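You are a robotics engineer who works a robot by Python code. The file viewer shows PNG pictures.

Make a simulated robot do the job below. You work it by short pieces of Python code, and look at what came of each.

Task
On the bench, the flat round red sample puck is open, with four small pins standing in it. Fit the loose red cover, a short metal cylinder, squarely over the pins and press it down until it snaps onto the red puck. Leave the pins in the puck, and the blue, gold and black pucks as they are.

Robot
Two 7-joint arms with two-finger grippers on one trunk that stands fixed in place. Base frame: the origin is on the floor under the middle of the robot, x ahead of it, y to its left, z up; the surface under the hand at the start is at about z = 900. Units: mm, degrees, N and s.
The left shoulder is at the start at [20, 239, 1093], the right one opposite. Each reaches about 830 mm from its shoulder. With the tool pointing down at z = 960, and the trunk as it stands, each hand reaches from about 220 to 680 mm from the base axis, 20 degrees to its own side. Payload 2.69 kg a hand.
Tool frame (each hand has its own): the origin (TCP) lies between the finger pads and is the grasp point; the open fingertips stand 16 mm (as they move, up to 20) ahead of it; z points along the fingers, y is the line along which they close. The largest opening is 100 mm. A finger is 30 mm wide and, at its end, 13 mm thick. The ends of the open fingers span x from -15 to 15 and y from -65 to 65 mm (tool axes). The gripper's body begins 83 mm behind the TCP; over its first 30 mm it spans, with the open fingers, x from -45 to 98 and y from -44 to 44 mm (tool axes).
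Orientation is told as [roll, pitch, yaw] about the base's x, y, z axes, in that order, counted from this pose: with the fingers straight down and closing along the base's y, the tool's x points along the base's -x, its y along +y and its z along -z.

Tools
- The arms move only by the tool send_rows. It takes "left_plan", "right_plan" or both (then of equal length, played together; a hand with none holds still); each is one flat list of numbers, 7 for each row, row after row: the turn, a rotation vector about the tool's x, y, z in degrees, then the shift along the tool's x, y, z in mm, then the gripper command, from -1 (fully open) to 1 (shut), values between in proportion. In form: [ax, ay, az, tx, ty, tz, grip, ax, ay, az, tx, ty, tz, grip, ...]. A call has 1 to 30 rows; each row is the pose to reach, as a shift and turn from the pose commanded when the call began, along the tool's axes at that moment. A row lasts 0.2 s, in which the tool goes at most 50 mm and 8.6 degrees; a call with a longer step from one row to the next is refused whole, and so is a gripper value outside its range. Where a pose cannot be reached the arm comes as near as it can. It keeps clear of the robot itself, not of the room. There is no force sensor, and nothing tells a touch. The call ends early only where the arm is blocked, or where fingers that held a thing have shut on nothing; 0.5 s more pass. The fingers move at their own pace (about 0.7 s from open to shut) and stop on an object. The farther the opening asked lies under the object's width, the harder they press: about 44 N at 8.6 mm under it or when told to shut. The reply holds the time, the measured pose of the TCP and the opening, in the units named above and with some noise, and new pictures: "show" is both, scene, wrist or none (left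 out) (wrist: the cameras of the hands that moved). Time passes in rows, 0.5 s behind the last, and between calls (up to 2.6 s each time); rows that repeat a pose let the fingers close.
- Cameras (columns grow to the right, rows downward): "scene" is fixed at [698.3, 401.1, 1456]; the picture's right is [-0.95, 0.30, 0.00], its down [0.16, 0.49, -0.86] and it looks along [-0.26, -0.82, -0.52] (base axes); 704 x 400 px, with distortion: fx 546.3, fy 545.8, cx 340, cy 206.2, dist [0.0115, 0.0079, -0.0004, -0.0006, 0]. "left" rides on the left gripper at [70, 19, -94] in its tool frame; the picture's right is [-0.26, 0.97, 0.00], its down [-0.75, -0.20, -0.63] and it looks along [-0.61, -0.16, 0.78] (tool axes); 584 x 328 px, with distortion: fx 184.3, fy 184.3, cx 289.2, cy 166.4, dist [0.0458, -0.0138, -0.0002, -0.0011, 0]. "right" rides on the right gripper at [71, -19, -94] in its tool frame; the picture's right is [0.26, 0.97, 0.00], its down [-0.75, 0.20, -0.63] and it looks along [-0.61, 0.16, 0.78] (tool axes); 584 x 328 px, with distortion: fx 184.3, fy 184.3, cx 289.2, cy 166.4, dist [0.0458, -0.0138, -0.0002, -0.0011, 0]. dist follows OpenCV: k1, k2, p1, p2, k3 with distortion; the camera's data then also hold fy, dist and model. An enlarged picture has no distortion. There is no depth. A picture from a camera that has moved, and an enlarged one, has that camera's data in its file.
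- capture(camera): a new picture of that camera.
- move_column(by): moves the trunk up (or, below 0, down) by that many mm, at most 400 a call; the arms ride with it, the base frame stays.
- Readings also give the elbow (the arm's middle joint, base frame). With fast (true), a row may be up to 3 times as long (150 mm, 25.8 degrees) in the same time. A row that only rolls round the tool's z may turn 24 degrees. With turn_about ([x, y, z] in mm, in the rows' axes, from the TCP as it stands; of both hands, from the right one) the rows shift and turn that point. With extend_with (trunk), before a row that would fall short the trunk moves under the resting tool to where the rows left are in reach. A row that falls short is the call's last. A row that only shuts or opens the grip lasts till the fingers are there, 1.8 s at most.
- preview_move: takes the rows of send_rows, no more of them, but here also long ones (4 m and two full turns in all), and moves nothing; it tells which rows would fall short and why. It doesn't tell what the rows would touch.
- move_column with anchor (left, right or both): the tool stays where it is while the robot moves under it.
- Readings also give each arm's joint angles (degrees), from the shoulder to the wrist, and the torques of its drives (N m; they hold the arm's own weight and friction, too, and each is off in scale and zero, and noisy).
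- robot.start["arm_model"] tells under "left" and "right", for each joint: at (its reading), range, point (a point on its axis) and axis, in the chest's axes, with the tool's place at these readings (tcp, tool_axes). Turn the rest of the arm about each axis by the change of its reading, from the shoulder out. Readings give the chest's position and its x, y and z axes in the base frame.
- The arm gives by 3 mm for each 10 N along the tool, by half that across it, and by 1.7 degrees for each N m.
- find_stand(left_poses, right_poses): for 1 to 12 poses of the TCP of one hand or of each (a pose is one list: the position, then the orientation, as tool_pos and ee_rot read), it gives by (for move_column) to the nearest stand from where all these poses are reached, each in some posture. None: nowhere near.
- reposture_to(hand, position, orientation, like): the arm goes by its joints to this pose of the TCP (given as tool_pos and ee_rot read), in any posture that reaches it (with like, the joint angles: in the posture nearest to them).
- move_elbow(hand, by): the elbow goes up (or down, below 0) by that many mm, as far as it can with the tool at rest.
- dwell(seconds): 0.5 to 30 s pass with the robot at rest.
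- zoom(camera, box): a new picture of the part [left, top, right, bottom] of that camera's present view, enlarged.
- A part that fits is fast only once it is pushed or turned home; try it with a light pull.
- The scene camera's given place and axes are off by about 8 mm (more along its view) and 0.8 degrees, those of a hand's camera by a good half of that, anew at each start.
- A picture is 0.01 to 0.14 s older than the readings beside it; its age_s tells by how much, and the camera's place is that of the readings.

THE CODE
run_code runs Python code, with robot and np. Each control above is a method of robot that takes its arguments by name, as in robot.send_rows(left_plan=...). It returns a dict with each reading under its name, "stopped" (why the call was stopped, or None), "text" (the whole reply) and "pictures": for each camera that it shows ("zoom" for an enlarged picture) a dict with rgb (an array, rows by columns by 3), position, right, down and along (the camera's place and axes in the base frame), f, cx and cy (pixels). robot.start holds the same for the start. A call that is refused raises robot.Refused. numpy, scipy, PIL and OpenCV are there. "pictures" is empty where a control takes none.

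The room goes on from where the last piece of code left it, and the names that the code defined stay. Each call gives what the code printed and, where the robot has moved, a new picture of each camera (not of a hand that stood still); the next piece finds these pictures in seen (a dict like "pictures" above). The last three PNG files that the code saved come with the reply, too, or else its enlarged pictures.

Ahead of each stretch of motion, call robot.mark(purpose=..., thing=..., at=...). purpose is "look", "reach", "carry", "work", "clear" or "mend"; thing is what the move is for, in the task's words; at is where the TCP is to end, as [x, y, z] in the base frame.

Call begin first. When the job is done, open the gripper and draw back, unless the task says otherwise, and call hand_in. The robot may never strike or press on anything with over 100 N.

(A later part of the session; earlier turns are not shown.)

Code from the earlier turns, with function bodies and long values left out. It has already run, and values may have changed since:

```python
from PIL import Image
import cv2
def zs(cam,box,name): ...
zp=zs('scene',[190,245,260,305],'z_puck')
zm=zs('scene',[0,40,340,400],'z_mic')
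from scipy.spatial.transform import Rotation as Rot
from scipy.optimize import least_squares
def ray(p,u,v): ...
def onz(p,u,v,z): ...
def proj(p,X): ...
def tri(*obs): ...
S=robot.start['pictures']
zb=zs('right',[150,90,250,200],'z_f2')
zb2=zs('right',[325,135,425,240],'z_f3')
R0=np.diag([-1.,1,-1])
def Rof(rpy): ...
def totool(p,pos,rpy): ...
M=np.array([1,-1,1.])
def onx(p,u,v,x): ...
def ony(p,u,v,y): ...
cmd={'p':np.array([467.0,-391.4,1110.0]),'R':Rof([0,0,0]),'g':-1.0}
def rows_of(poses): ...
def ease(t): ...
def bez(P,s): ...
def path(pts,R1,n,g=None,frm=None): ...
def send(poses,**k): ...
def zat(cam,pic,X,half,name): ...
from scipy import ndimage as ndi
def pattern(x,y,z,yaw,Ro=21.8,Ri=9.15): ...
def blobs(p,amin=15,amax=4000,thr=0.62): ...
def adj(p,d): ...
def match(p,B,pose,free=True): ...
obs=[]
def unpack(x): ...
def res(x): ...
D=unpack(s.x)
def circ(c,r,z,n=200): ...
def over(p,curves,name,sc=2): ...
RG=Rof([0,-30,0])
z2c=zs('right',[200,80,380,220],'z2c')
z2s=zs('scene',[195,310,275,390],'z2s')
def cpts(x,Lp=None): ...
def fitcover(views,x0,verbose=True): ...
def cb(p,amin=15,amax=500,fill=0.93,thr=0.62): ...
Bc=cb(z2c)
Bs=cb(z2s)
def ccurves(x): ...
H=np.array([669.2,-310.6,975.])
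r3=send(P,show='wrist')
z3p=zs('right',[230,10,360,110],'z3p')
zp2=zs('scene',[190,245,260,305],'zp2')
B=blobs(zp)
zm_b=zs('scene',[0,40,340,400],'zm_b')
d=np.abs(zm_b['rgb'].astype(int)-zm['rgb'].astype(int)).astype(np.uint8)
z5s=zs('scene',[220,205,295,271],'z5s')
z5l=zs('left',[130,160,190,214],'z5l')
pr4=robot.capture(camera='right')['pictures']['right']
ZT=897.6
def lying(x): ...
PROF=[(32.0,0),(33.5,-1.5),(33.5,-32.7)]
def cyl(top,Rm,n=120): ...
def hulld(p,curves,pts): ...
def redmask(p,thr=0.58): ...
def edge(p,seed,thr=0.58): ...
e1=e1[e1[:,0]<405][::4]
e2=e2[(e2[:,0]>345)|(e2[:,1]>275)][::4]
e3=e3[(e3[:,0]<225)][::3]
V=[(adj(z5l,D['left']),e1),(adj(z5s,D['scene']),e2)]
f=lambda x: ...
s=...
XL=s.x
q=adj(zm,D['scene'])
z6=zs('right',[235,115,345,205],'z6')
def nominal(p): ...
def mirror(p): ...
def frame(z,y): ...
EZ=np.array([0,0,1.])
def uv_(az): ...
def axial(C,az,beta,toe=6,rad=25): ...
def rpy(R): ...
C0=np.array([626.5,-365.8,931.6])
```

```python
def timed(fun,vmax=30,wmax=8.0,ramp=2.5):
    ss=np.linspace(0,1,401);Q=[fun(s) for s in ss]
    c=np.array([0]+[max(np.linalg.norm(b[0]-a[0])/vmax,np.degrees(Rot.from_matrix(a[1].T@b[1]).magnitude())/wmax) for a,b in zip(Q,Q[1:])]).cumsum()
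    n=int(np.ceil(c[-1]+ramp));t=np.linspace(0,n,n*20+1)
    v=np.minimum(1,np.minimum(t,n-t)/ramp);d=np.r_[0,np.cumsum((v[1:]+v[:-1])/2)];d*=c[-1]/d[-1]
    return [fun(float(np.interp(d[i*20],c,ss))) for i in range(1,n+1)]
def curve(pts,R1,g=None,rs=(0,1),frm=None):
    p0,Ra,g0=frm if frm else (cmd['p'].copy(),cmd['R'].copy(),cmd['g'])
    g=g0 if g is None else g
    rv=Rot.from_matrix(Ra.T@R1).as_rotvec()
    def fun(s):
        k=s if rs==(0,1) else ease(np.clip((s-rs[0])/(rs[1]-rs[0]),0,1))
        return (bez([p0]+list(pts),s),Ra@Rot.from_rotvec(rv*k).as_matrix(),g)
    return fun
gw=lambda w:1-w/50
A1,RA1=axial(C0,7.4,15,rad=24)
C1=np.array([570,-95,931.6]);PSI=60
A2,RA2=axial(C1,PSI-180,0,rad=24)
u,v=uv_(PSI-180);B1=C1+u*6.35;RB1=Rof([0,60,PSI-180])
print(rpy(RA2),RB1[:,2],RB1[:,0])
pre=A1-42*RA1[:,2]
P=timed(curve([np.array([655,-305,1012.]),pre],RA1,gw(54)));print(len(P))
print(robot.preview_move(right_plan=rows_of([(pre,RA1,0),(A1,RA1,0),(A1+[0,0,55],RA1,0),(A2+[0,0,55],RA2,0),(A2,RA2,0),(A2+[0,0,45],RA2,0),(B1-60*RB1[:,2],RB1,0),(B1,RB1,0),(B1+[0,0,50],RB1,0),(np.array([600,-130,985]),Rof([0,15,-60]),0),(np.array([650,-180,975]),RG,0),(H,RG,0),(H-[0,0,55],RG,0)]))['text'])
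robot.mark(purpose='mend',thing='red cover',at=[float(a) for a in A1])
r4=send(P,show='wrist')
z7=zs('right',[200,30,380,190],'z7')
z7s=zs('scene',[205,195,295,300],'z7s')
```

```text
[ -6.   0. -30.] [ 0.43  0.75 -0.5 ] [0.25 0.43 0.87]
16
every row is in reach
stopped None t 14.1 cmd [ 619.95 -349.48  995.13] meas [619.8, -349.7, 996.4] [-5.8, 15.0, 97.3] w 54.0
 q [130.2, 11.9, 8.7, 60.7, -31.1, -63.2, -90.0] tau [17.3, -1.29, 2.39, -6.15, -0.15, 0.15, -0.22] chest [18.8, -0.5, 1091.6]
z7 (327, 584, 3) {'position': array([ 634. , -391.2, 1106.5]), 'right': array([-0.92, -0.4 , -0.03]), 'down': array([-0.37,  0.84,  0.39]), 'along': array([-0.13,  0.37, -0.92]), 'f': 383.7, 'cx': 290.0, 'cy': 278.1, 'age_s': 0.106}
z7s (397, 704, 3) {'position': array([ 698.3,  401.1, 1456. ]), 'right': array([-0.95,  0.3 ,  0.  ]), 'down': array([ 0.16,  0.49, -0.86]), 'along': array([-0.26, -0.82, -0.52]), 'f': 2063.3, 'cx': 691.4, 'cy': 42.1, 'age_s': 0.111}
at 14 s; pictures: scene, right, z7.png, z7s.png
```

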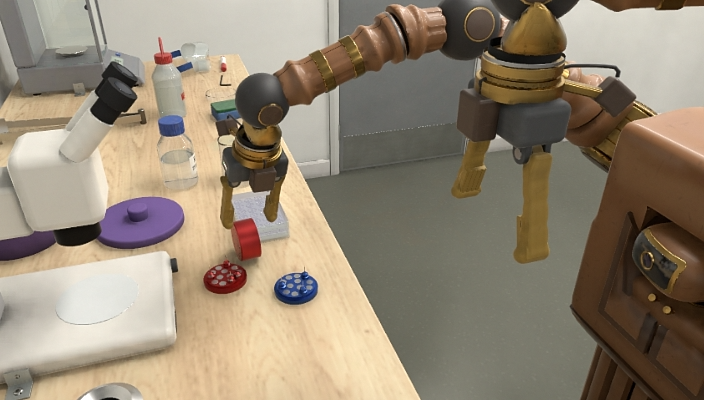

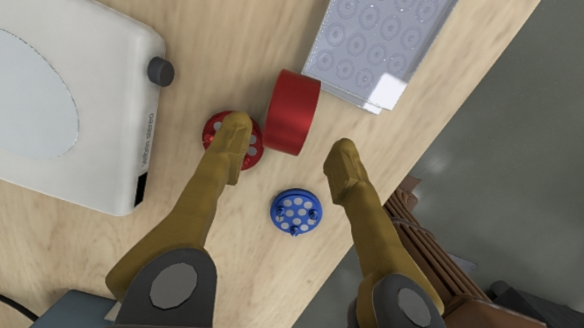

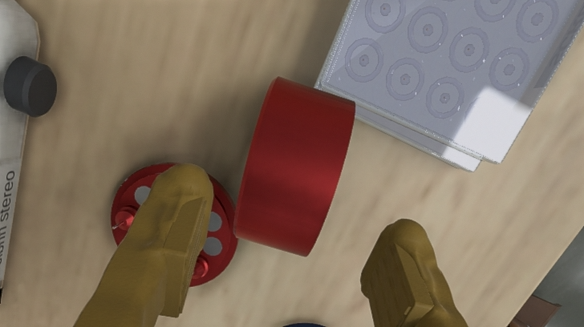

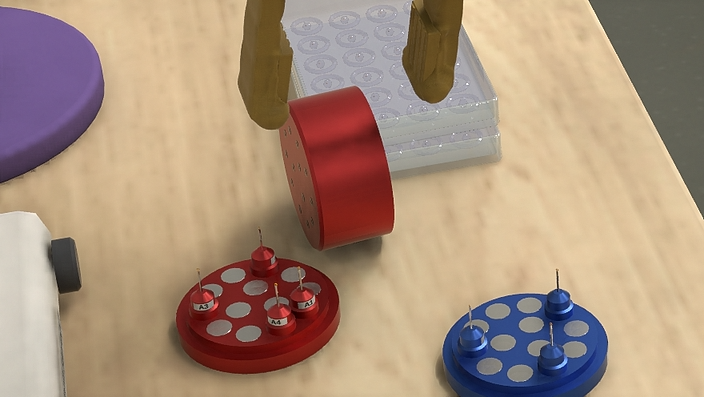

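```python
def numfit(f,x0,h=0.05,**k):
    n=len(x0)
    return least_squares(f,np.array(x0,float),loss='cauchy',jac=lambda x:np.array([(f(x+h*e)-f(x-h*e))/(2*h) for e in np.eye(n)]).T,**k)
def fitlying(V,x0,z=None):
    full=(lambda x:x) if z is None else (lambda x:np.array([x[0],x[1],z,x[2]]))
    f=lambda x:np.concatenate([hulld(p,cyl(*lying(full(x))),e)-0.3 for p,e in V])
    s=numfit(f,x0 if z is None else [x0[0],x0[1],x0[3]],f_scale=5);s=numfit(f,s.x,f_scale=1)
    print(full(s.x),'med',np.median(np.abs(s.fun)).round(2));return full(s.x)
e1=edge(z7,(300,160));e1=e1[e1[:,0]>240][::4]
e2=edge(z7s,(350,200));e2=e2[e2[:,1]<252][::4]
V=[(adj(z7,D['right']),e1),(adj(z7s,D['scene']),e2)]
xa=fitlying(V[:1],XL,931.3);xb=fitlying(V[1:],XL,931.3);xc=fitlying(V,XL)
over(V[0][0],cyl(*lying(xa),60)+[circ(D['puck'],33.5,D['puck'][2]-4.2,60)],'o1');over(V[1][0],cyl(*lying(xb),60),'o2')
print(blobs(z7))
```

```text
[ 629.11 -367.56  931.3     6.82] med 0.34
[ 621.76 -365.51  931.3    -3.12] med 2.39
[ 628.09 -368.06  929.62   10.18] med 1.59
[]
at 14 s; pictures: o1.png, o2.png
```

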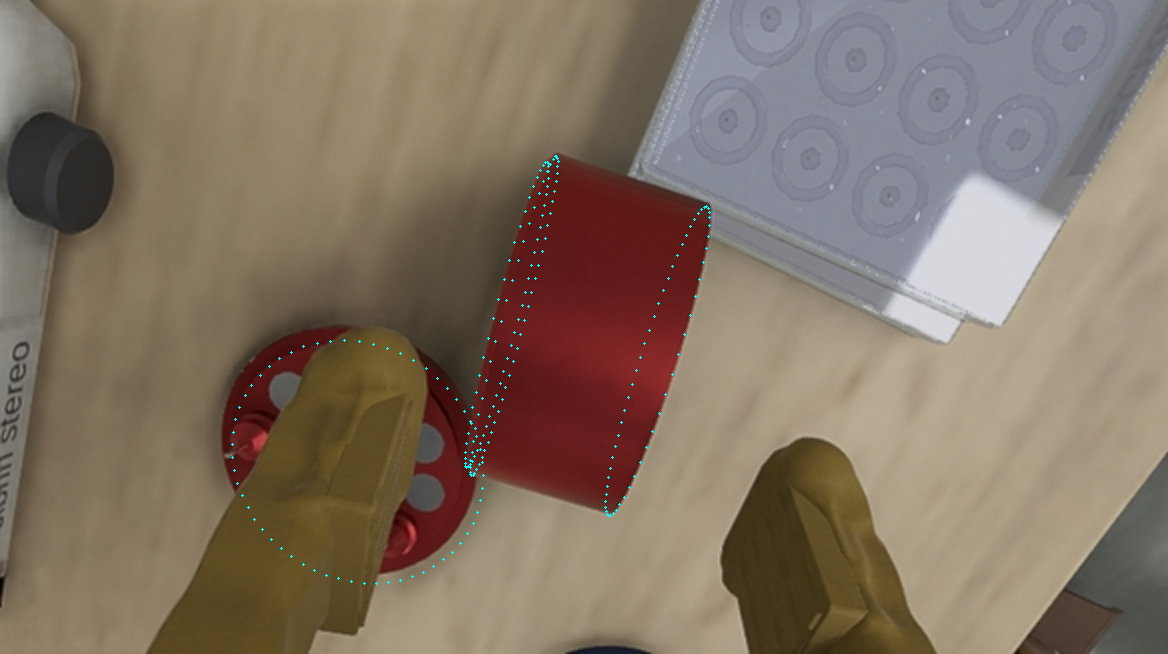

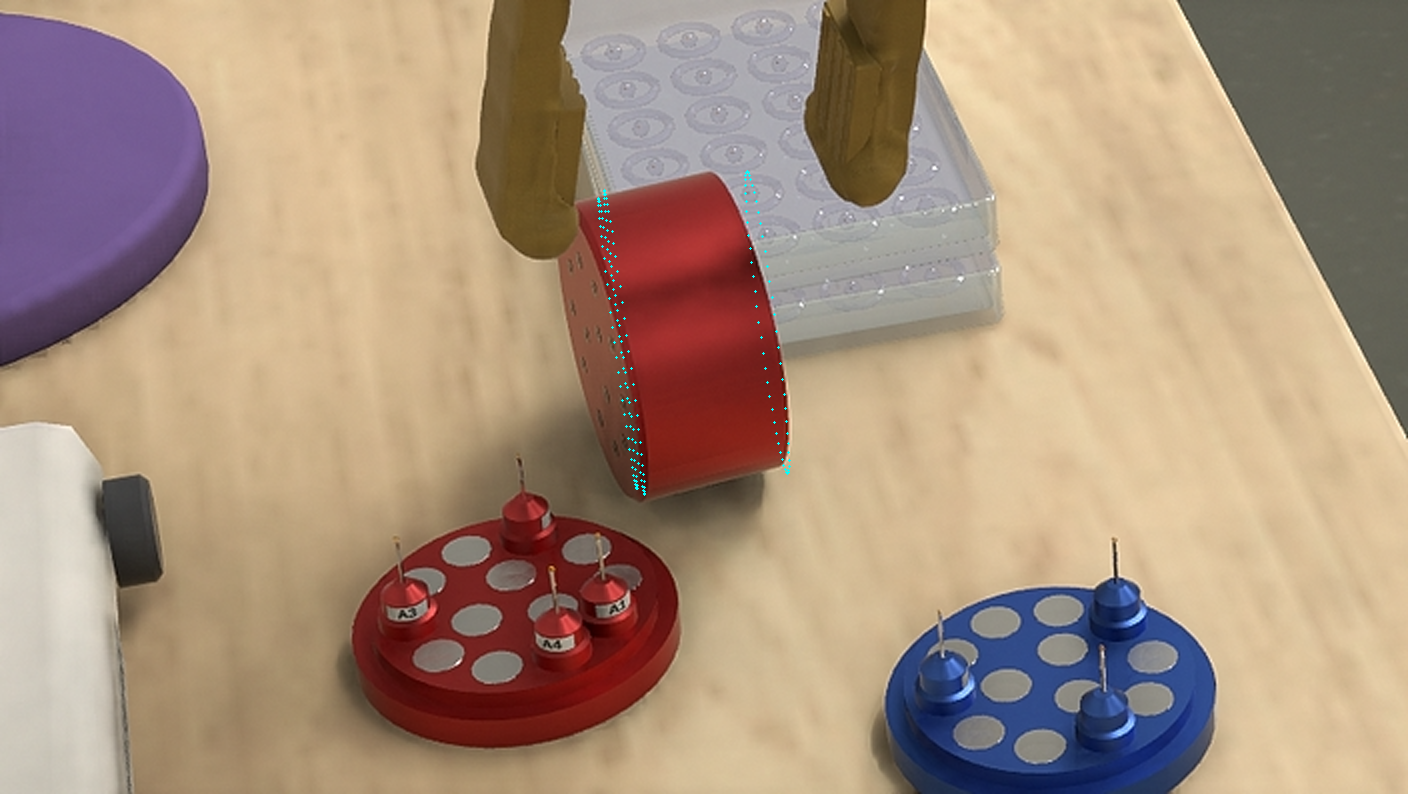

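```python
z7b=zs('right',[262,180,330,245],'z7b')
zsb=zs('scene',[262,255,332,320],'zsb')
z7p=zs('right',[195,105,270,175],'z7p')
for n,p in dict(z7b=z7b,zsb=zsb,zb2=zb2).items():
    q=dict(p);q['rgb']=p['rgb'][...,[2,0,1]]
    B=blobs(q,100,3000);B=B[B[:,3]>0.985]
    pa=adj(p,D['scene' if n=='zsb' else 'right'])
    print(n);print(np.c_[B,np.array([onz(pa,b[0],b[1],909.3) for b in B])[:,:2],B[:,3]*100])
for n,p in dict(z3p=z3p,z7p=z7p,pr4=pr4).items():
    B=blobs(p,40,3000);B=B[B[:,3]>0.96];pa=adj(p,D['right'])
    print(n);print(np.c_[B,np.array([onz(pa,b[0],b[1],909.3) for b in B]).reshape(-1,3)[:,:2],B[:,3]*100])
```

```text
z7b (327, 584, 3) {'position': array([ 634. , -391.2, 1106.5]), 'right': array([-0.92, -0.4 , -0.03]), 'down': array([-0.37,  0.84,  0.39]), 'along': array([-0.13,  0.37, -0.92]), 'f': 935.8, 'cx': 257.5, 'cy': -69.0, 'age_s': 0.106}
zsb (397, 704, 3) {'position': array([ 698.3,  401.1, 1456. ]), 'right': array([-0.95,  0.3 ,  0.  ]), 'down': array([ 0.16,  0.49, -0.86]), 'along': array([-0.26, -0.82, -0.52]), 'f': 3333.0, 'cx': 614.1, 'cy': -298.2, 'age_s': 0.111}
z7p (327, 584, 3) {'position': array([ 634. , -391.2, 1106.5]), 'right': array([-0.92, -0.4 , -0.03]), 'down': array([-0.37,  0.84,  0.39]), 'along': array([-0.13,  0.37, -0.92]), 'f': 865.8, 'cx': 555.0, 'cy': 286.8, 'age_s': 0.106}
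z7b
[[ 302.31  106.73 1242.      1.    577.31 -275.38   99.82]
 [ 248.39  116.09 1212.      1.    588.16 -267.49   99.81]
 [ 352.1   125.99 1214.      1.    563.9  -275.36   99.82]
 [ 321.72  162.13 1146.      1.    566.09 -262.56   99.81]
 [ 259.2   167.1  1122.      1.    579.67 -254.7    99.79]
 [ 295.53  208.13 1062.      1.    566.11 -246.87   99.79]
 [ 235.37  229.79 1039.      1.    577.37 -234.04   99.78]
 [ 333.32  238.86 1026.      1.    553.09 -241.93   99.78]]
zsb
[[ 351.88  126.27  835.      1.    561.89 -273.79   99.74]
 [ 301.15  135.91  849.      1.    575.22 -273.83   99.72]
 [ 355.02  157.76  870.      1.    564.08 -261.1    99.75]
 [ 428.14  163.94  851.      1.    546.95 -253.16   99.73]
 [ 309.67  186.76  891.      1.    577.62 -253.31   99.75]
 [ 425.3   197.56  858.      0.99  550.93 -240.56   99.19]
 [ 287.66  224.72  923.      1.    586.05 -240.62   99.77]
 [ 337.11  235.96  948.      1.    575.33 -232.82   99.75]]
zb2
[[ 216.47   30.94  220.      0.99  547.68 -252.51   99.19]
 [ 232.37   41.39  203.      0.99  551.9  -239.8    98.96]
 [ 174.01   43.69  214.      0.99  562.61 -273.11   98.89]
 [ 215.02   56.55  201.      0.99  564.73 -244.79   98.84]
 [ 164.88   61.23  200.      0.99  576.01 -273.14   98.88]
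 [ 193.65   71.23  192.      0.99  578.39 -252.57   98.79]
 [ 225.08   75.25  192.      0.99  576.1  -232.03   98.91]
 [ 169.15   77.36  188.      0.99  586.82 -265.42   99.01]
 [ 206.     85.53  188.      0.99  586.7  -239.96   99.04]]
z3p
[[ 262.91  178.57 1541.      0.99  661.59 -305.37   99.23]
 [ 243.3   231.03 1194.      1.    676.91 -306.16   99.78]
 [ 171.25  241.3  1092.      1.    686.75 -322.14   99.78]
 [ 271.02  268.46 1007.      1.    685.74 -296.89   99.76]]
Traceback (most recent call last):
  File "code21", line 11, in <module>
    B=blobs(p,40,3000);B=B[B[:,3]>0.96];pa=adj(p,D['right'])
                           ~^^^^^
IndexError: too many indices for array: array is 1-dimensional, but 2 were indexed
at 14 s; pictures: z7b.png, zsb.png, z7p.png
```

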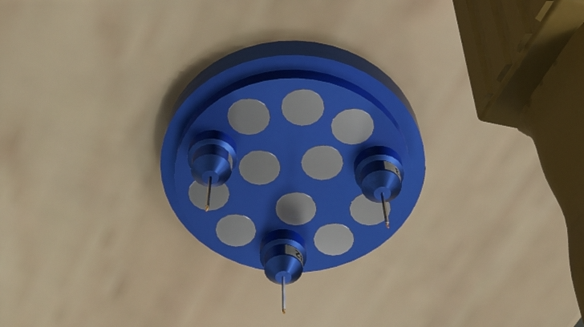

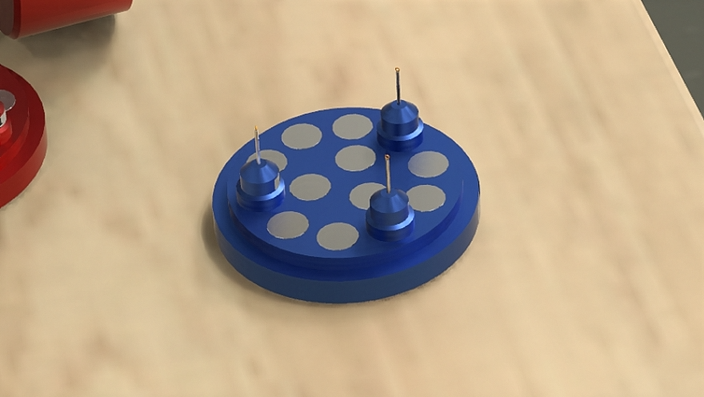

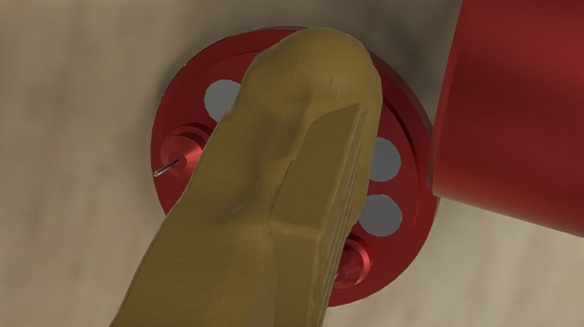

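```python
obs=obs[:6]
for nm,p,cam,pid,po in (('z7b',z7b,'right',4,(570.6,-254.7,909.3,0)),('zsb',zsb,'scene',None,(568.6,-253.3,909.3,0))):
    q=dict(p);q['rgb']=p['rgb'][...,[2,0,1]];B=blobs(q,100,3000);B=B[B[:,3]>0.995]
    obs.append((nm,p,cam,pid,'blue',match(adj(p,D[cam]),B,po),B[:,:2]))
B=blobs(z3p,40,3000);B=B[B[:,3]>0.995];obs.append(('z3p',z3p,'right',3,'puck',match(adj(z3p,D['right']),B,D['puck']),B[:,:2]))
obs.append(('z2c',z2c,'right',2,'cov2',np.array([6,5,7,4,12,8,11,3,9,10,0,2,1]),Bc[:,:2]))
obs.append(('z2s',z2s,'scene',None,'cov2',np.array([7,8,6,12,9,10,11,0,1,2]),Bs[:,:2]))
def unpack(x):
    return dict(cover=x[0:4],puck=x[4:8],rr=x[8:10],scene=x[10:16],left=x[16:22],right=x[22:28],blue=np.r_[x[28:30],x[6],x[30]],cov2=x[31:37],pose=x[37:].reshape(-1,6))
def res(x):
    d=unpack(x);r=[]
    for nm,p,cam,pid,ob,idx,uv in obs:
        q=adj(p,d[cam]+(d['pose'][pid] if pid is not None else 0))
        W=cpts(d[ob],pattern(0,0,0,0,*d['rr'])) if ob=='cov2' else pattern(*d[ob],*d['rr'])
        r+=list(((proj(q,W[idx])-uv)/0.2).ravel())
    r+=list(d['scene']/[4,4,7,.5,.5,.5])+list(d['left']/[2.3,2.3,3.5,.28,.28,.28])+list(d['right']/[2.3,2.3,3.5,.28,.28,.28])
    r+=list((d['pose']/[.5,.5,.5,.08,.08,.08]).ravel())
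    return np.array(r)
x0=np.r_[679,-133,930,0,669,-311,909,146,21.6,9.05,np.zeros(18),569,-254,0,679,-133,930,0,0,0,np.zeros(30)]
s=least_squares(res,x0);D=unpack(s.x);sd=unpack(np.sqrt(np.diag(np.linalg.inv(s.jac.T@s.jac))));XB=s.x
print(s.cost,len(s.fun))
for k in D: print(k,D[k],'+-',sd[k] if k!='pose' else '')
RR=D['rr'].copy();L=pattern(0,0,0,0,*RR)
ZT=D['cover'][2]-32.7
e2=edge(z7s,(350,200));e2=e2[(e2[:,0]>325)][::3]
V=[(adj(z7,D['right']+D['pose'][4]),e1),(adj(z7s,D['scene']),e2)]
xa=fitlying(V[:1],XL,ZT+33.5);xc=fitlying(V,XL)
```

```text
match [ 8  9  7 12 10 11  2  4] 0.14
match [ 7  8 12  5 10  1  2] 0.25
match [12  5  7] 1.26
30.58735226084608 230
cover [ 681.12 -133.37  930.66   -0.07] +- [0.74 0.56 1.4  0.1 ]
puck [ 671.74 -310.46  910.05  146.28] +- [0.65 0.57 1.43 0.11]
rr [21.56  9.02] +- [0.06 0.03]
scene [-1.84  3.38 10.75 -0.15 -0.38 -0.08] +- [1.46 1.23 1.91 0.05 0.09 0.07]
left [ 1.9   3.21 -0.21  0.07 -0.04  0.23] +- [1.29 1.21 1.62 0.13 0.14 0.11]
right [-2.26  0.44  6.19  0.1   0.63 -0.12] +- [0.54 1.1  0.97 0.07 0.09 0.08]
blue [ 570.65 -253.22  910.05   -0.08] +- [0.63 0.52 1.43 0.1 ]
cov2 [ 681.07 -132.95  931.44    0.04   -0.34   -0.15] +- [0.74 0.63 1.42 0.09 0.1  0.11]
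pose [[-0.08 -0.31 -0.03  0.05 -0.03  0.02]
 [ 0.42  0.01  0.02 -0.04  0.05 -0.04]
 [-0.28 -0.03 -0.03  0.01  0.04 -0.02]
 [-0.24  0.11  0.2  -0.01 -0.01  0.01]
 [ 0.08  0.24 -0.03 -0.01  0.    0.02]] +- 
[ 628.95 -364.99  931.46    6.67] med 0.45
[ 628.88 -365.09  931.09    6.85] med 0.42
at 14 s; pictures: none, as the robot has not moved
```

```python
C0=np.array([628.9,-365.0,931.3])
A1,RA1=axial(C0,6.8,15,toe=5.5,rad=22.5)
A1=A1-0.6*uv_(6.8)[0]
robot.mark(purpose='mend',thing='red cover',at=[float(a) for a in A1])
r5=send(path([A1],RA1,5)+[(A1,RA1,1),(A1,RA1,1)],show='wrist')
z8=zs('right',[200,50,380,190],'z8')
z8s=zs('scene',[205,195,295,300],'z8s')
```

```text
stopped None t 16.4 cmd [ 627.61 -359.29  953.03] meas [626.8, -360.2, 953.2] [-5.3, 15.0, 96.6] w 10.6
 q [124.6, 12.3, 8.2, 58.0, -31.1, -60.6, -89.7] tau [17.92, -1.53, 1.98, -6.24, -0.18, 0.24, -0.17] chest [18.8, -0.4, 1091.6]
z8 (327, 584, 3) {'position': array([ 640.8, -401.9, 1063.9]), 'right': array([-0.92, -0.38, -0.02]), 'down': array([-0.36,  0.85,  0.4 ]), 'along': array([-0.14,  0.37, -0.92]), 'f': 436.8, 'cx': 289.7, 'cy': 271.3, 'age_s': 0.106}
z8s (397, 704, 3) {'position': array([ 698.3,  401.1, 1456. ]), 'right': array([-0.95,  0.3 ,  0.  ]), 'down': array([ 0.16,  0.49, -0.86]), 'along': array([-0.26, -0.82, -0.52]), 'f': 2063.3, 'cx': 691.4, 'cy': 42.1, 'age_s': 0.11}
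at 16 s; pictures: scene, right, z8.png, z8s.png
```

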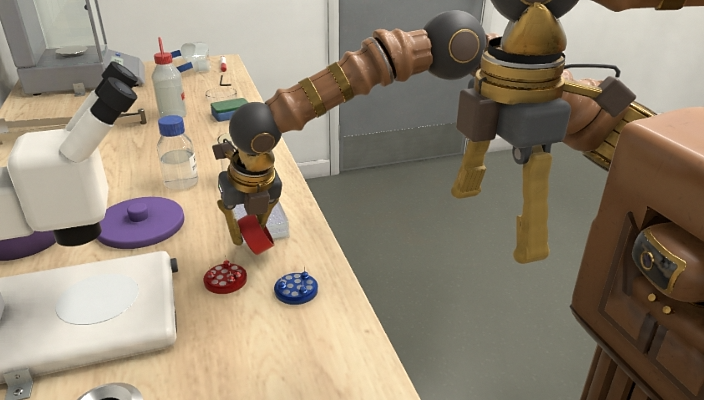

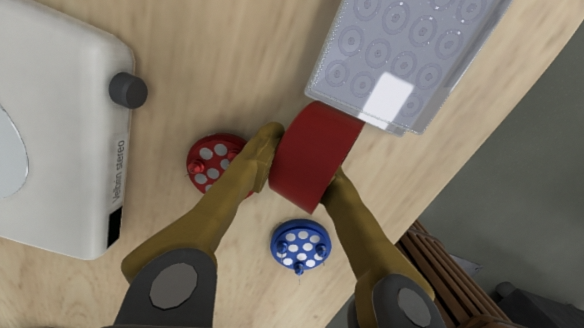

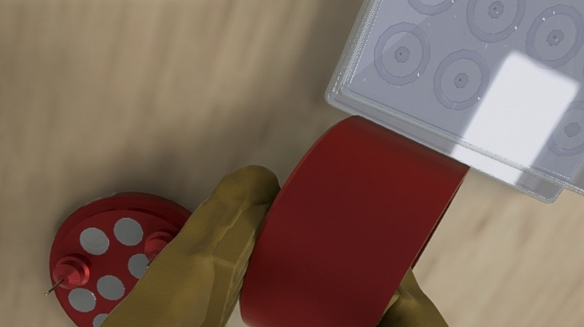

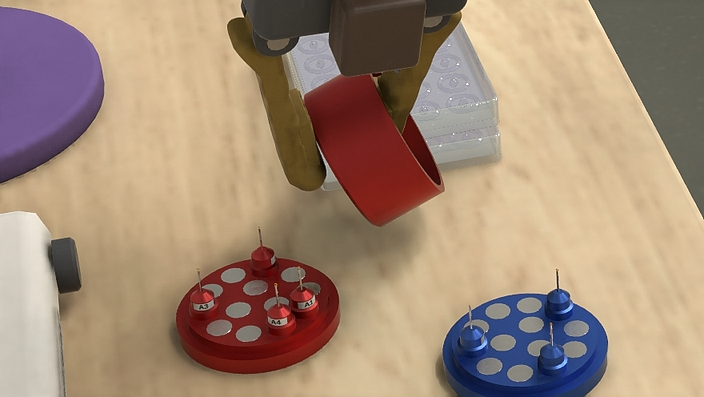

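```python
z9=zs('right',[235,85,385,230],'z9')
z9s=zs('scene',[215,192,290,262],'z9s')
z9l=zs('left',[115,150,195,225],'z9l')
```

```text
z9 (327, 584, 3) {'position': array([ 640.8, -401.9, 1063.9]), 'right': array([-0.92, -0.38, -0.02]), 'down': array([-0.36,  0.85,  0.4 ]), 'along': array([-0.14,  0.37, -0.92]), 'f': 419.2, 'cx': 245.3, 'cy': 183.4, 'age_s': 0.106}
z9s (397, 704, 3) {'position': array([ 698.3,  401.1, 1456. ]), 'right': array([-0.95,  0.3 ,  0.  ]), 'down': array([ 0.16,  0.49, -0.86]), 'along': array([-0.26, -0.82, -0.52]), 'f': 3094.9, 'cx': 847.2, 'cy': 80.2, 'age_s': 0.11}
z9l (327, 584, 3) {'position': array([ 359.8,   39.6, 1275.1]), 'right': array([0.26, 0.97, 0.  ]), 'down': array([ 0.75, -0.2 ,  0.63]), 'along': array([ 0.61, -0.16, -0.78]), 'f': 815.5, 'cx': 870.4, 'cy': 71.6, 'age_s': 0.125}
at 16 s; pictures: z9.png, z9s.png, z9l.png
```

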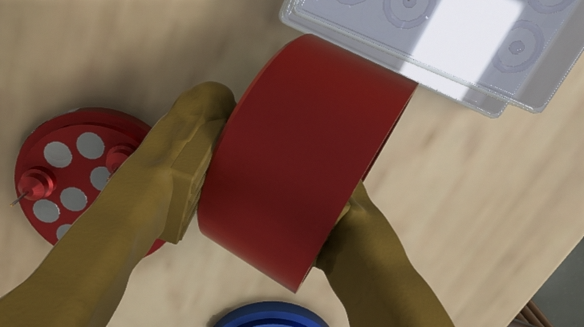

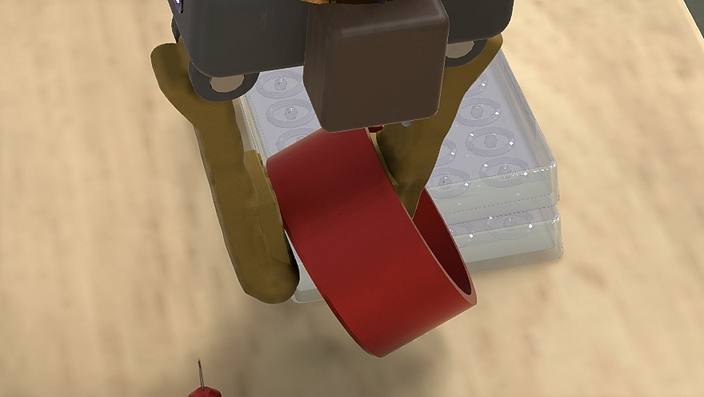

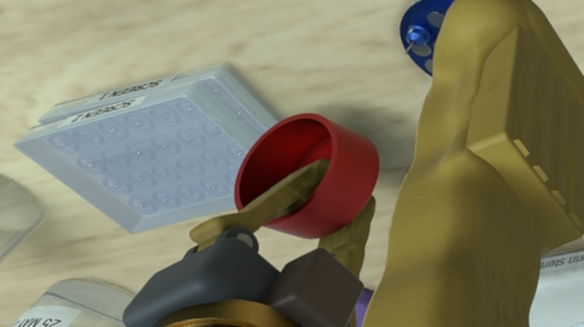

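```python
def gen(x):  # centre, azimuth, elevation of the axis open end -> closed top
    a,e=np.radians(x[3:5]);u=np.array([np.cos(a)*np.cos(e),np.sin(a)*np.cos(e),np.sin(e)]);v=np.array([-np.sin(a),np.cos(a),0])
    return np.array(x[:3])+u*16.35,np.c_[v,np.cross(u,v),u]
def fitgen(V,x0):
    f=lambda x:np.concatenate([hulld(p,cyl(*gen(x)),e)-0.3 for p,e in V])
    s=numfit(f,x0,f_scale=20);s=numfit(f,s.x,f_scale=4);s=numfit(f,s.x,f_scale=1)
    print(s.x,'med',np.median(np.abs(s.fun)).round(2));return s.x
ea=edge(z9,(300,150),0.5)[::4];eb=edge(z9s,(370,250),0.5);eb=eb[(eb[:,1]>225)|((eb[:,0]<315)&(eb[:,1]<200))][::4];ec=edge(z9l,(355,190),0.6);ec=ec[(ec[:,1]<150)|(ec[:,0]>340)|(ec[:,0]<238)|(ec[:,1]>228)][::3]
V=[(adj(z9,D['right']),ea),(adj(z9s,D['scene']),eb),(adj(z9l,D['left']),ec)]
XG=fitgen(V,[615,-362,950,7,-22])
top,Rm=gen(XG)
Rt=Rof(r5['right_ee_rot']);pt=np.array(r5['right_tool_pos'])
print('top in tool',Rt.T@(top-pt),'axis',Rt.T@Rm[:,2])
for C in cyl(top,Rm):
    T=(C-pt)@Rt;print(T[T[:,2].argmin()],T[T[:,2].argmax()],'min z',C[:,2].min())
for i in range(3): over(V[i][0],cyl(top,Rm,60),'o%d'%i)
```

```text
[ 611.34 -363.18  944.29   -0.94  -22.28] med 1.69
top in tool [-0.85  2.12 15.29] axis [ 0.02 -0.88  0.48]
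[ -1.23 -13.27 -12.77] [-1.31 17.5  43.35] min z 908.4799612903398
[ -1.27 -12.67 -14.8 ] [-1.36 19.54 43.94] min z 907.6608787184346
[ -1.87  14.68 -29.8 ] [-1.96 46.89 28.94] min z 919.4914556372834
at 16 s; pictures: o0.png, o1.png, o2.png
```

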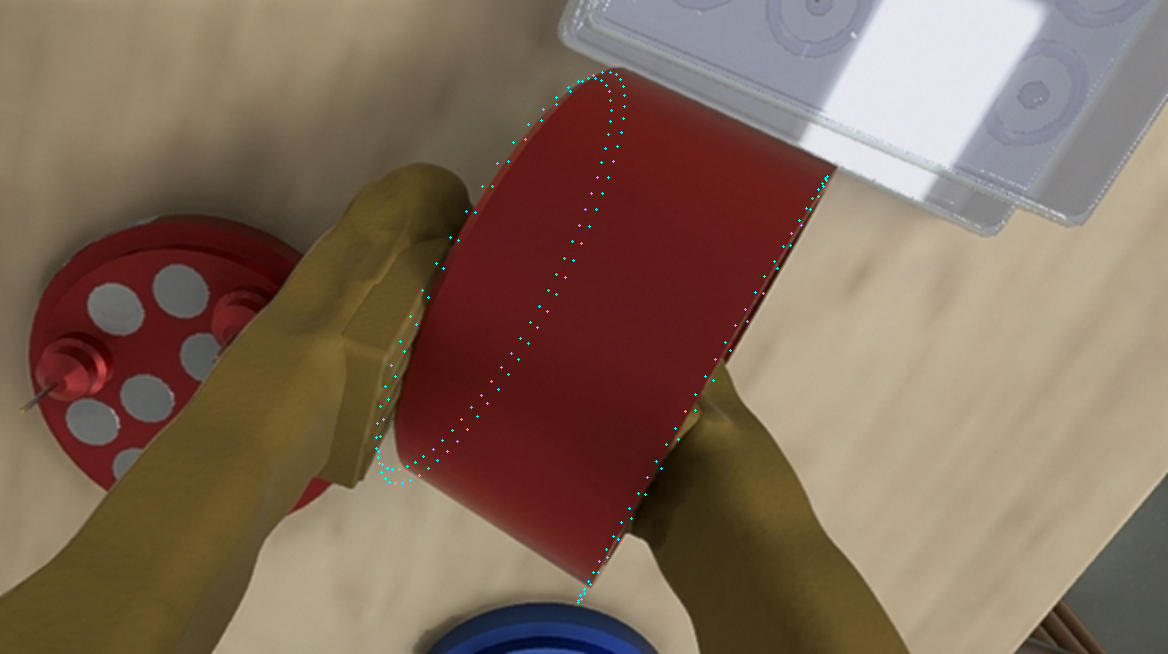

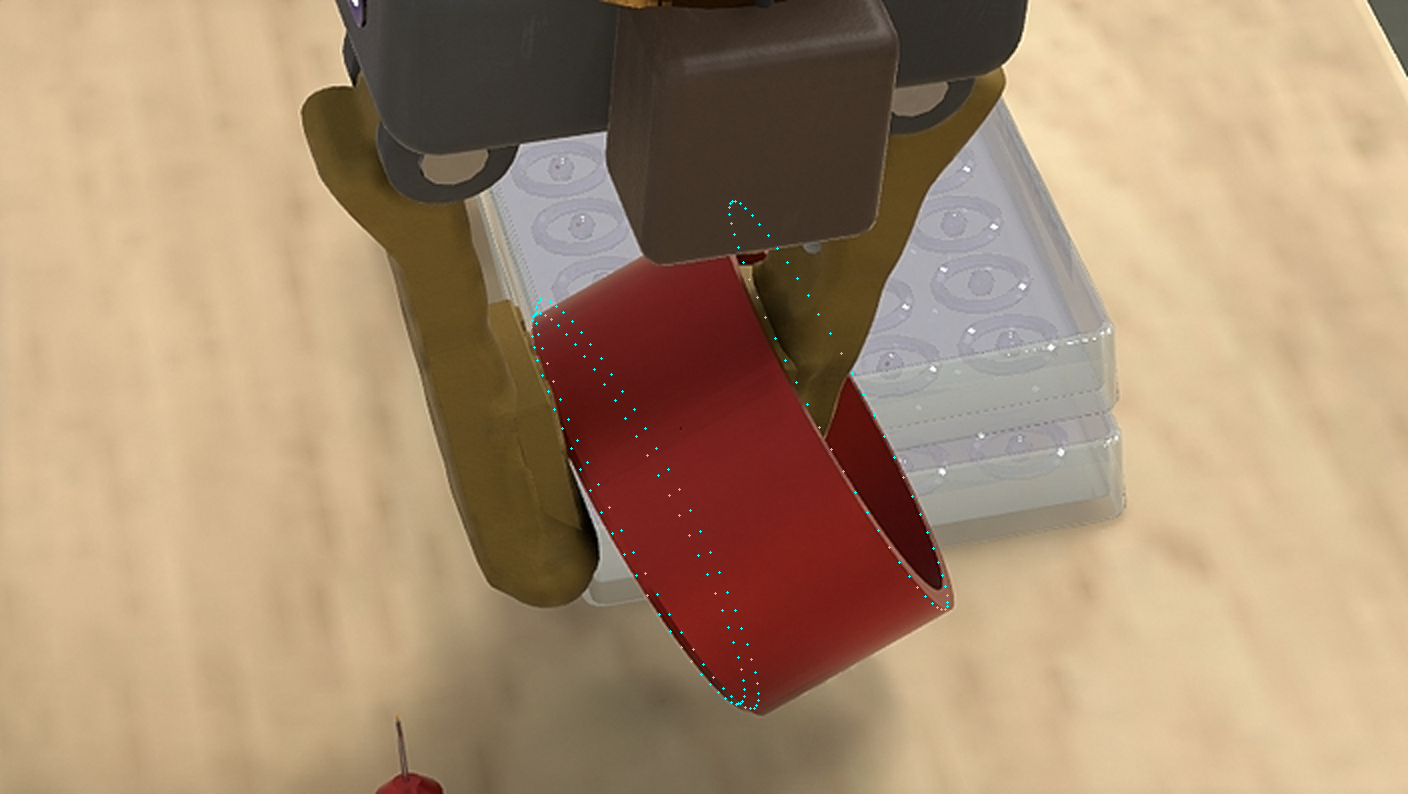

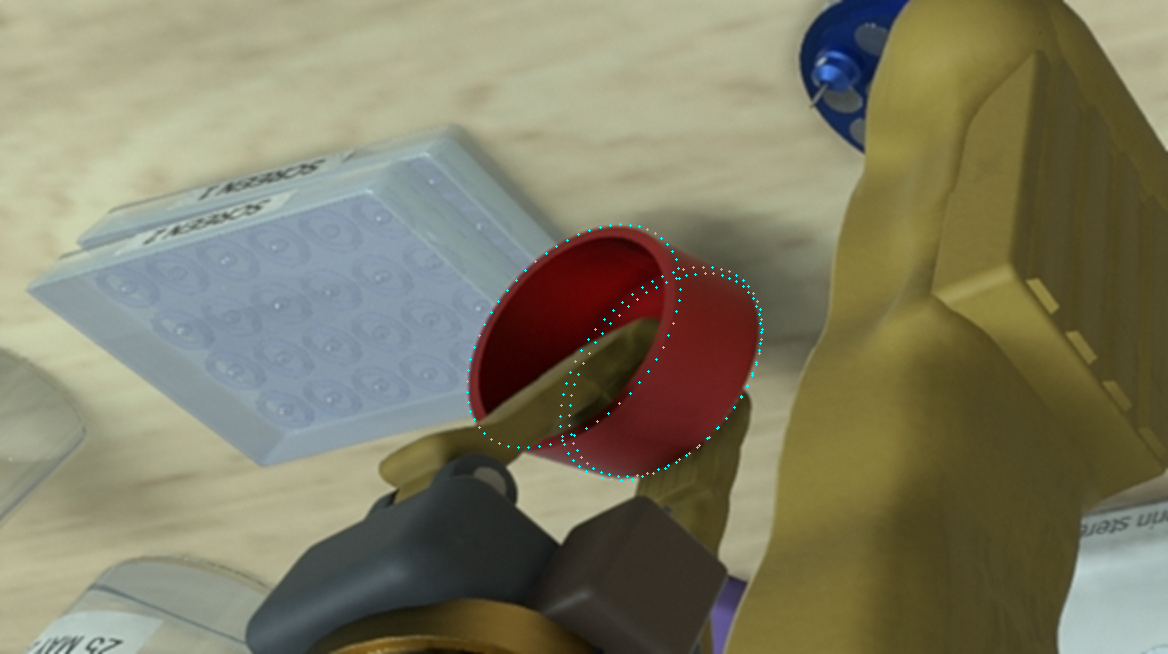

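```python
print(nominal(z2c)['position'])
print('pivot',tri((nominal(pr4),414,307),(mirror(nominal(pr4)),174,285)))
print('100',tri((nominal(zb2),288,155),(mirror(nominal(zb)),309,180)),tri((nominal(zb2),235,228),(mirror(nominal(zb)),308,272)),tri((nominal(zb2),278,75),(mirror(nominal(zb)),314,83)))
print('67',tri((nominal(z2c),445,231),(mirror(nominal(z2c)),156,176)),tri((nominal(z2c),409,291),(mirror(nominal(z2c)),147,242)),tri((nominal(z2c),427,167),(mirror(nominal(z2c)),171,103)))
print('0',tri((nominal(z6),404,223),(mirror(nominal(z6)),229,186)),tri((nominal(z6),356,322),(mirror(nominal(z6)),202,294)),tri((nominal(z6),336,107),(mirror(nominal(z6)),292,97)))
def crop(p,box,sc,name,gam=0.7):
    a=p['rgb'][box[1]:box[3],box[0]:box[2]];a=(255*(a/255.)**gam).astype(np.uint8)
    Image.fromarray(cv2.resize(a,None,fx=sc,fy=sc,interpolation=cv2.INTER_CUBIC)).save(name+'.png')
crop(z2c,(60,10,530,327),3,'c1');crop(z9s,(140,20,500,370),3,'c2');crop(z9l,(170,90,400,270),5,'c3')
```

```text
[ 65.92 -20.09 -89.86]
pivot (array([ 11.89,  32.53, -72.89]), [0.05, 0.05])
100 (array([  9.47,  43.4 , -17.97]), [0.21, 0.21]) (array([ -9.93,  43.25, -18.97]), [0.17, 0.17]) (array([10.8 , 51.03,  7.94]), [0.74, 0.74])
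67 (array([ 10.88,  31.8 , -18.74]), [0.63, 0.63]) (array([ -8.81,  32.3 , -19.16]), [0.11, 0.11]) (array([11.8 , 34.59,  8.09]), [0.33, 0.33])
0 (array([ 10.32,  12.37, -20.76]), [0.04, 0.04]) (array([ -9.45,  12.04, -22.43]), [0.04, 0.04]) (array([11.36,  3.73,  3.87]), [0.03, 0.03])
at 16 s; pictures: c1.png, c2.png, c3.png
```

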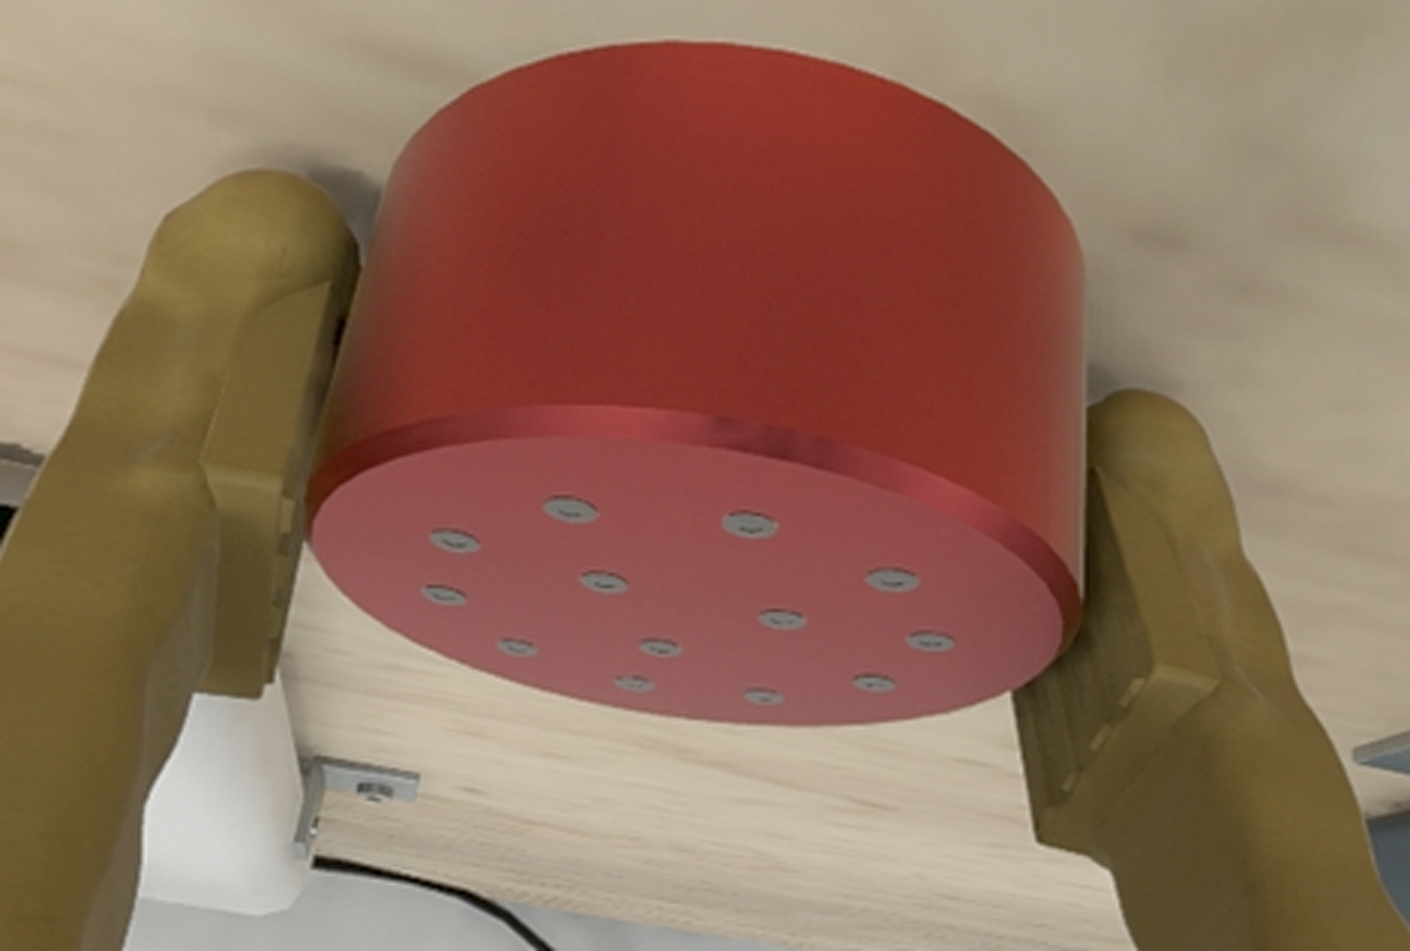

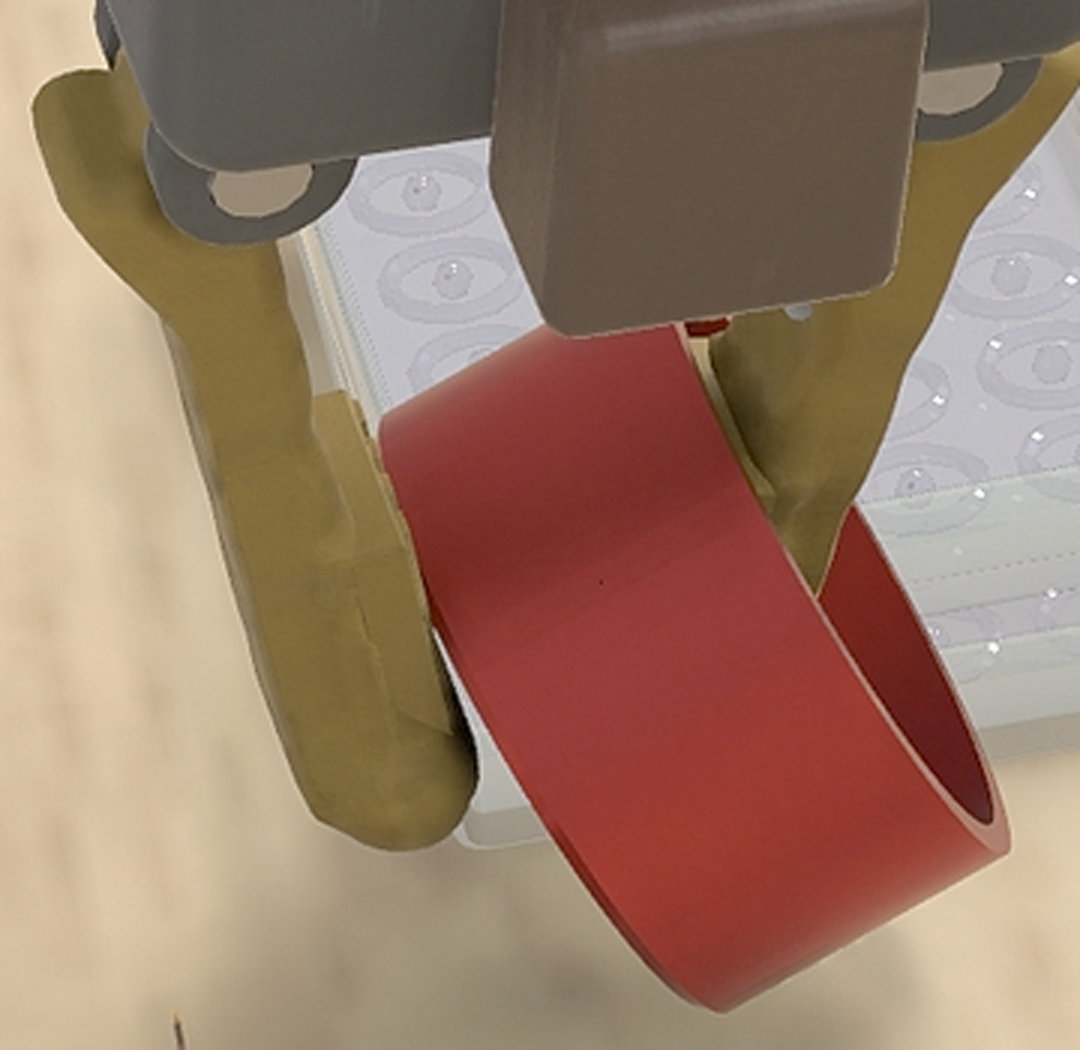

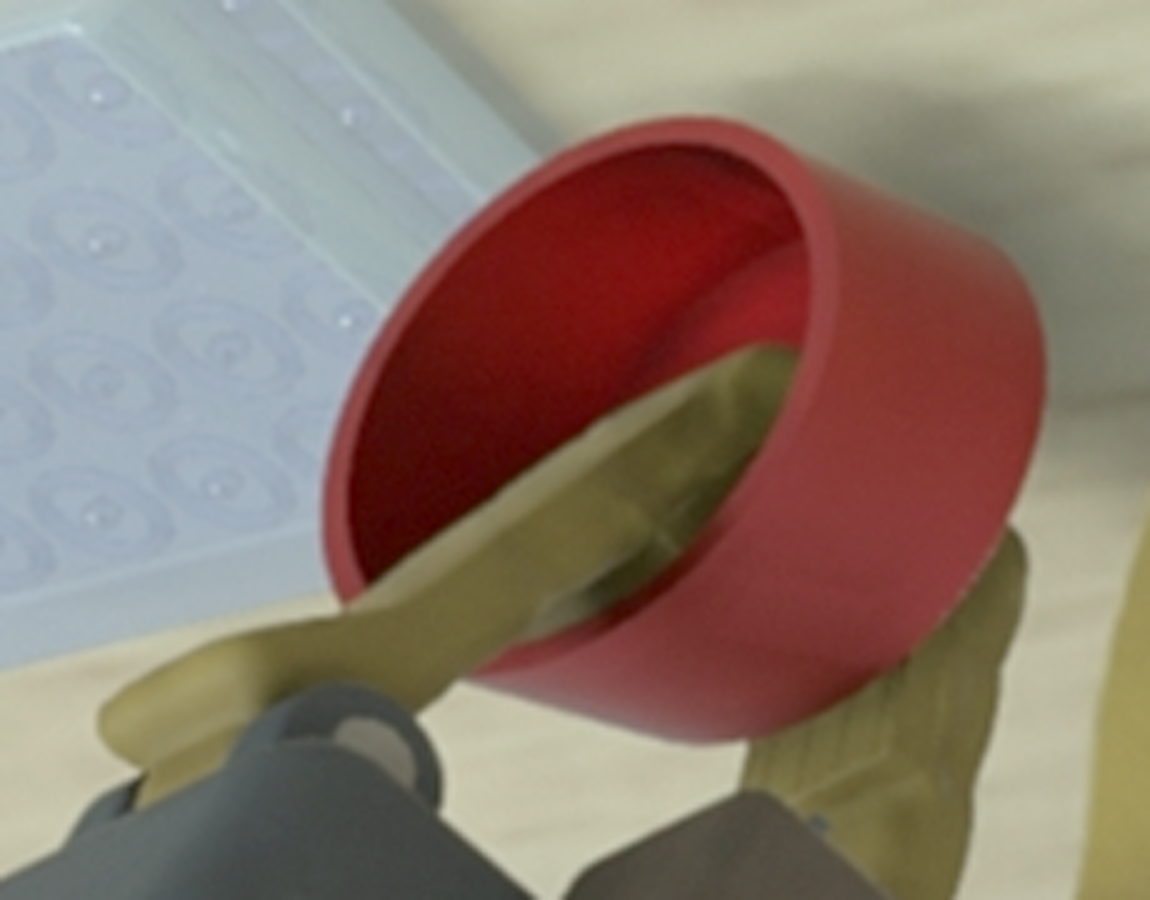

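```python
ea=edge(z9,(300,150),0.5);ea=ea[((ea[:,0]>240)&(ea[:,1]<165))|(ea[:,1]>222)&(ea[:,0]>195)&(ea[:,0]<312)][::4]
eb=edge(z9s,(370,250),0.55);eb=eb[((eb[:,1]>240)&(eb[:,0]<400))|(eb[:,1]>305)|((eb[:,0]<315)&(eb[:,0]>270)&(eb[:,1]<160))][::3]
eb=np.vstack([eb,np.array([(1010,845),(940,655),(870,530),(990,770)])/3+[140,20]])
ec=np.array([(690,116),(560,165),(430,280),(350,395),(322,500),(335,585),(850,165),(1000,242),(1045,370),(1025,490),(950,625),(700,744),(560,712)])/5+[170,90]-0.4
V=[(adj(z9,D['right']),ea),(adj(z9s,D['scene']),eb),(adj(z9l,D['left']),ec)]
for x0_ in ([611,-364,944,7,-22],[611,-366,944,12,-22],[611,-364,942,0,-22]):
    XG=fitgen(V,x0_)
    print([np.round(np.abs(hulld(p,cyl(*gen(XG)),e)).max(),1) for p,e in V])
top,Rm=gen(XG)
pt=np.array([627.2,-359.8,953.1]);Rt=Rof([-5.4,15,96.7])
CT=Rt.T@(XG[:3]-pt);UT=Rt.T@Rm[:,2];print('centre in tool',CT,'axis',UT)
for i in range(2): over(V[i][0],cyl(top,Rm,60),'o%d'%i)
```

```text
[ 610.97 -363.12  944.16   -1.45  -23.36] med 0.95
[np.float64(15.5), np.float64(8.3), np.float64(3.6)]
[ 610.32 -365.25  942.81   16.29  -10.56] med 3.16
[np.float64(22.5), np.float64(17.0), np.float64(17.1)]
[ 610.97 -363.12  944.16   -1.45  -23.36] med 0.95
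[np.float64(15.5), np.float64(8.3), np.float64(3.6)]
centre in tool [-0.95 17.28  7.4 ] axis [ 0.02 -0.87  0.5 ]
at 16 s; pictures: o0.png, o1.png
```

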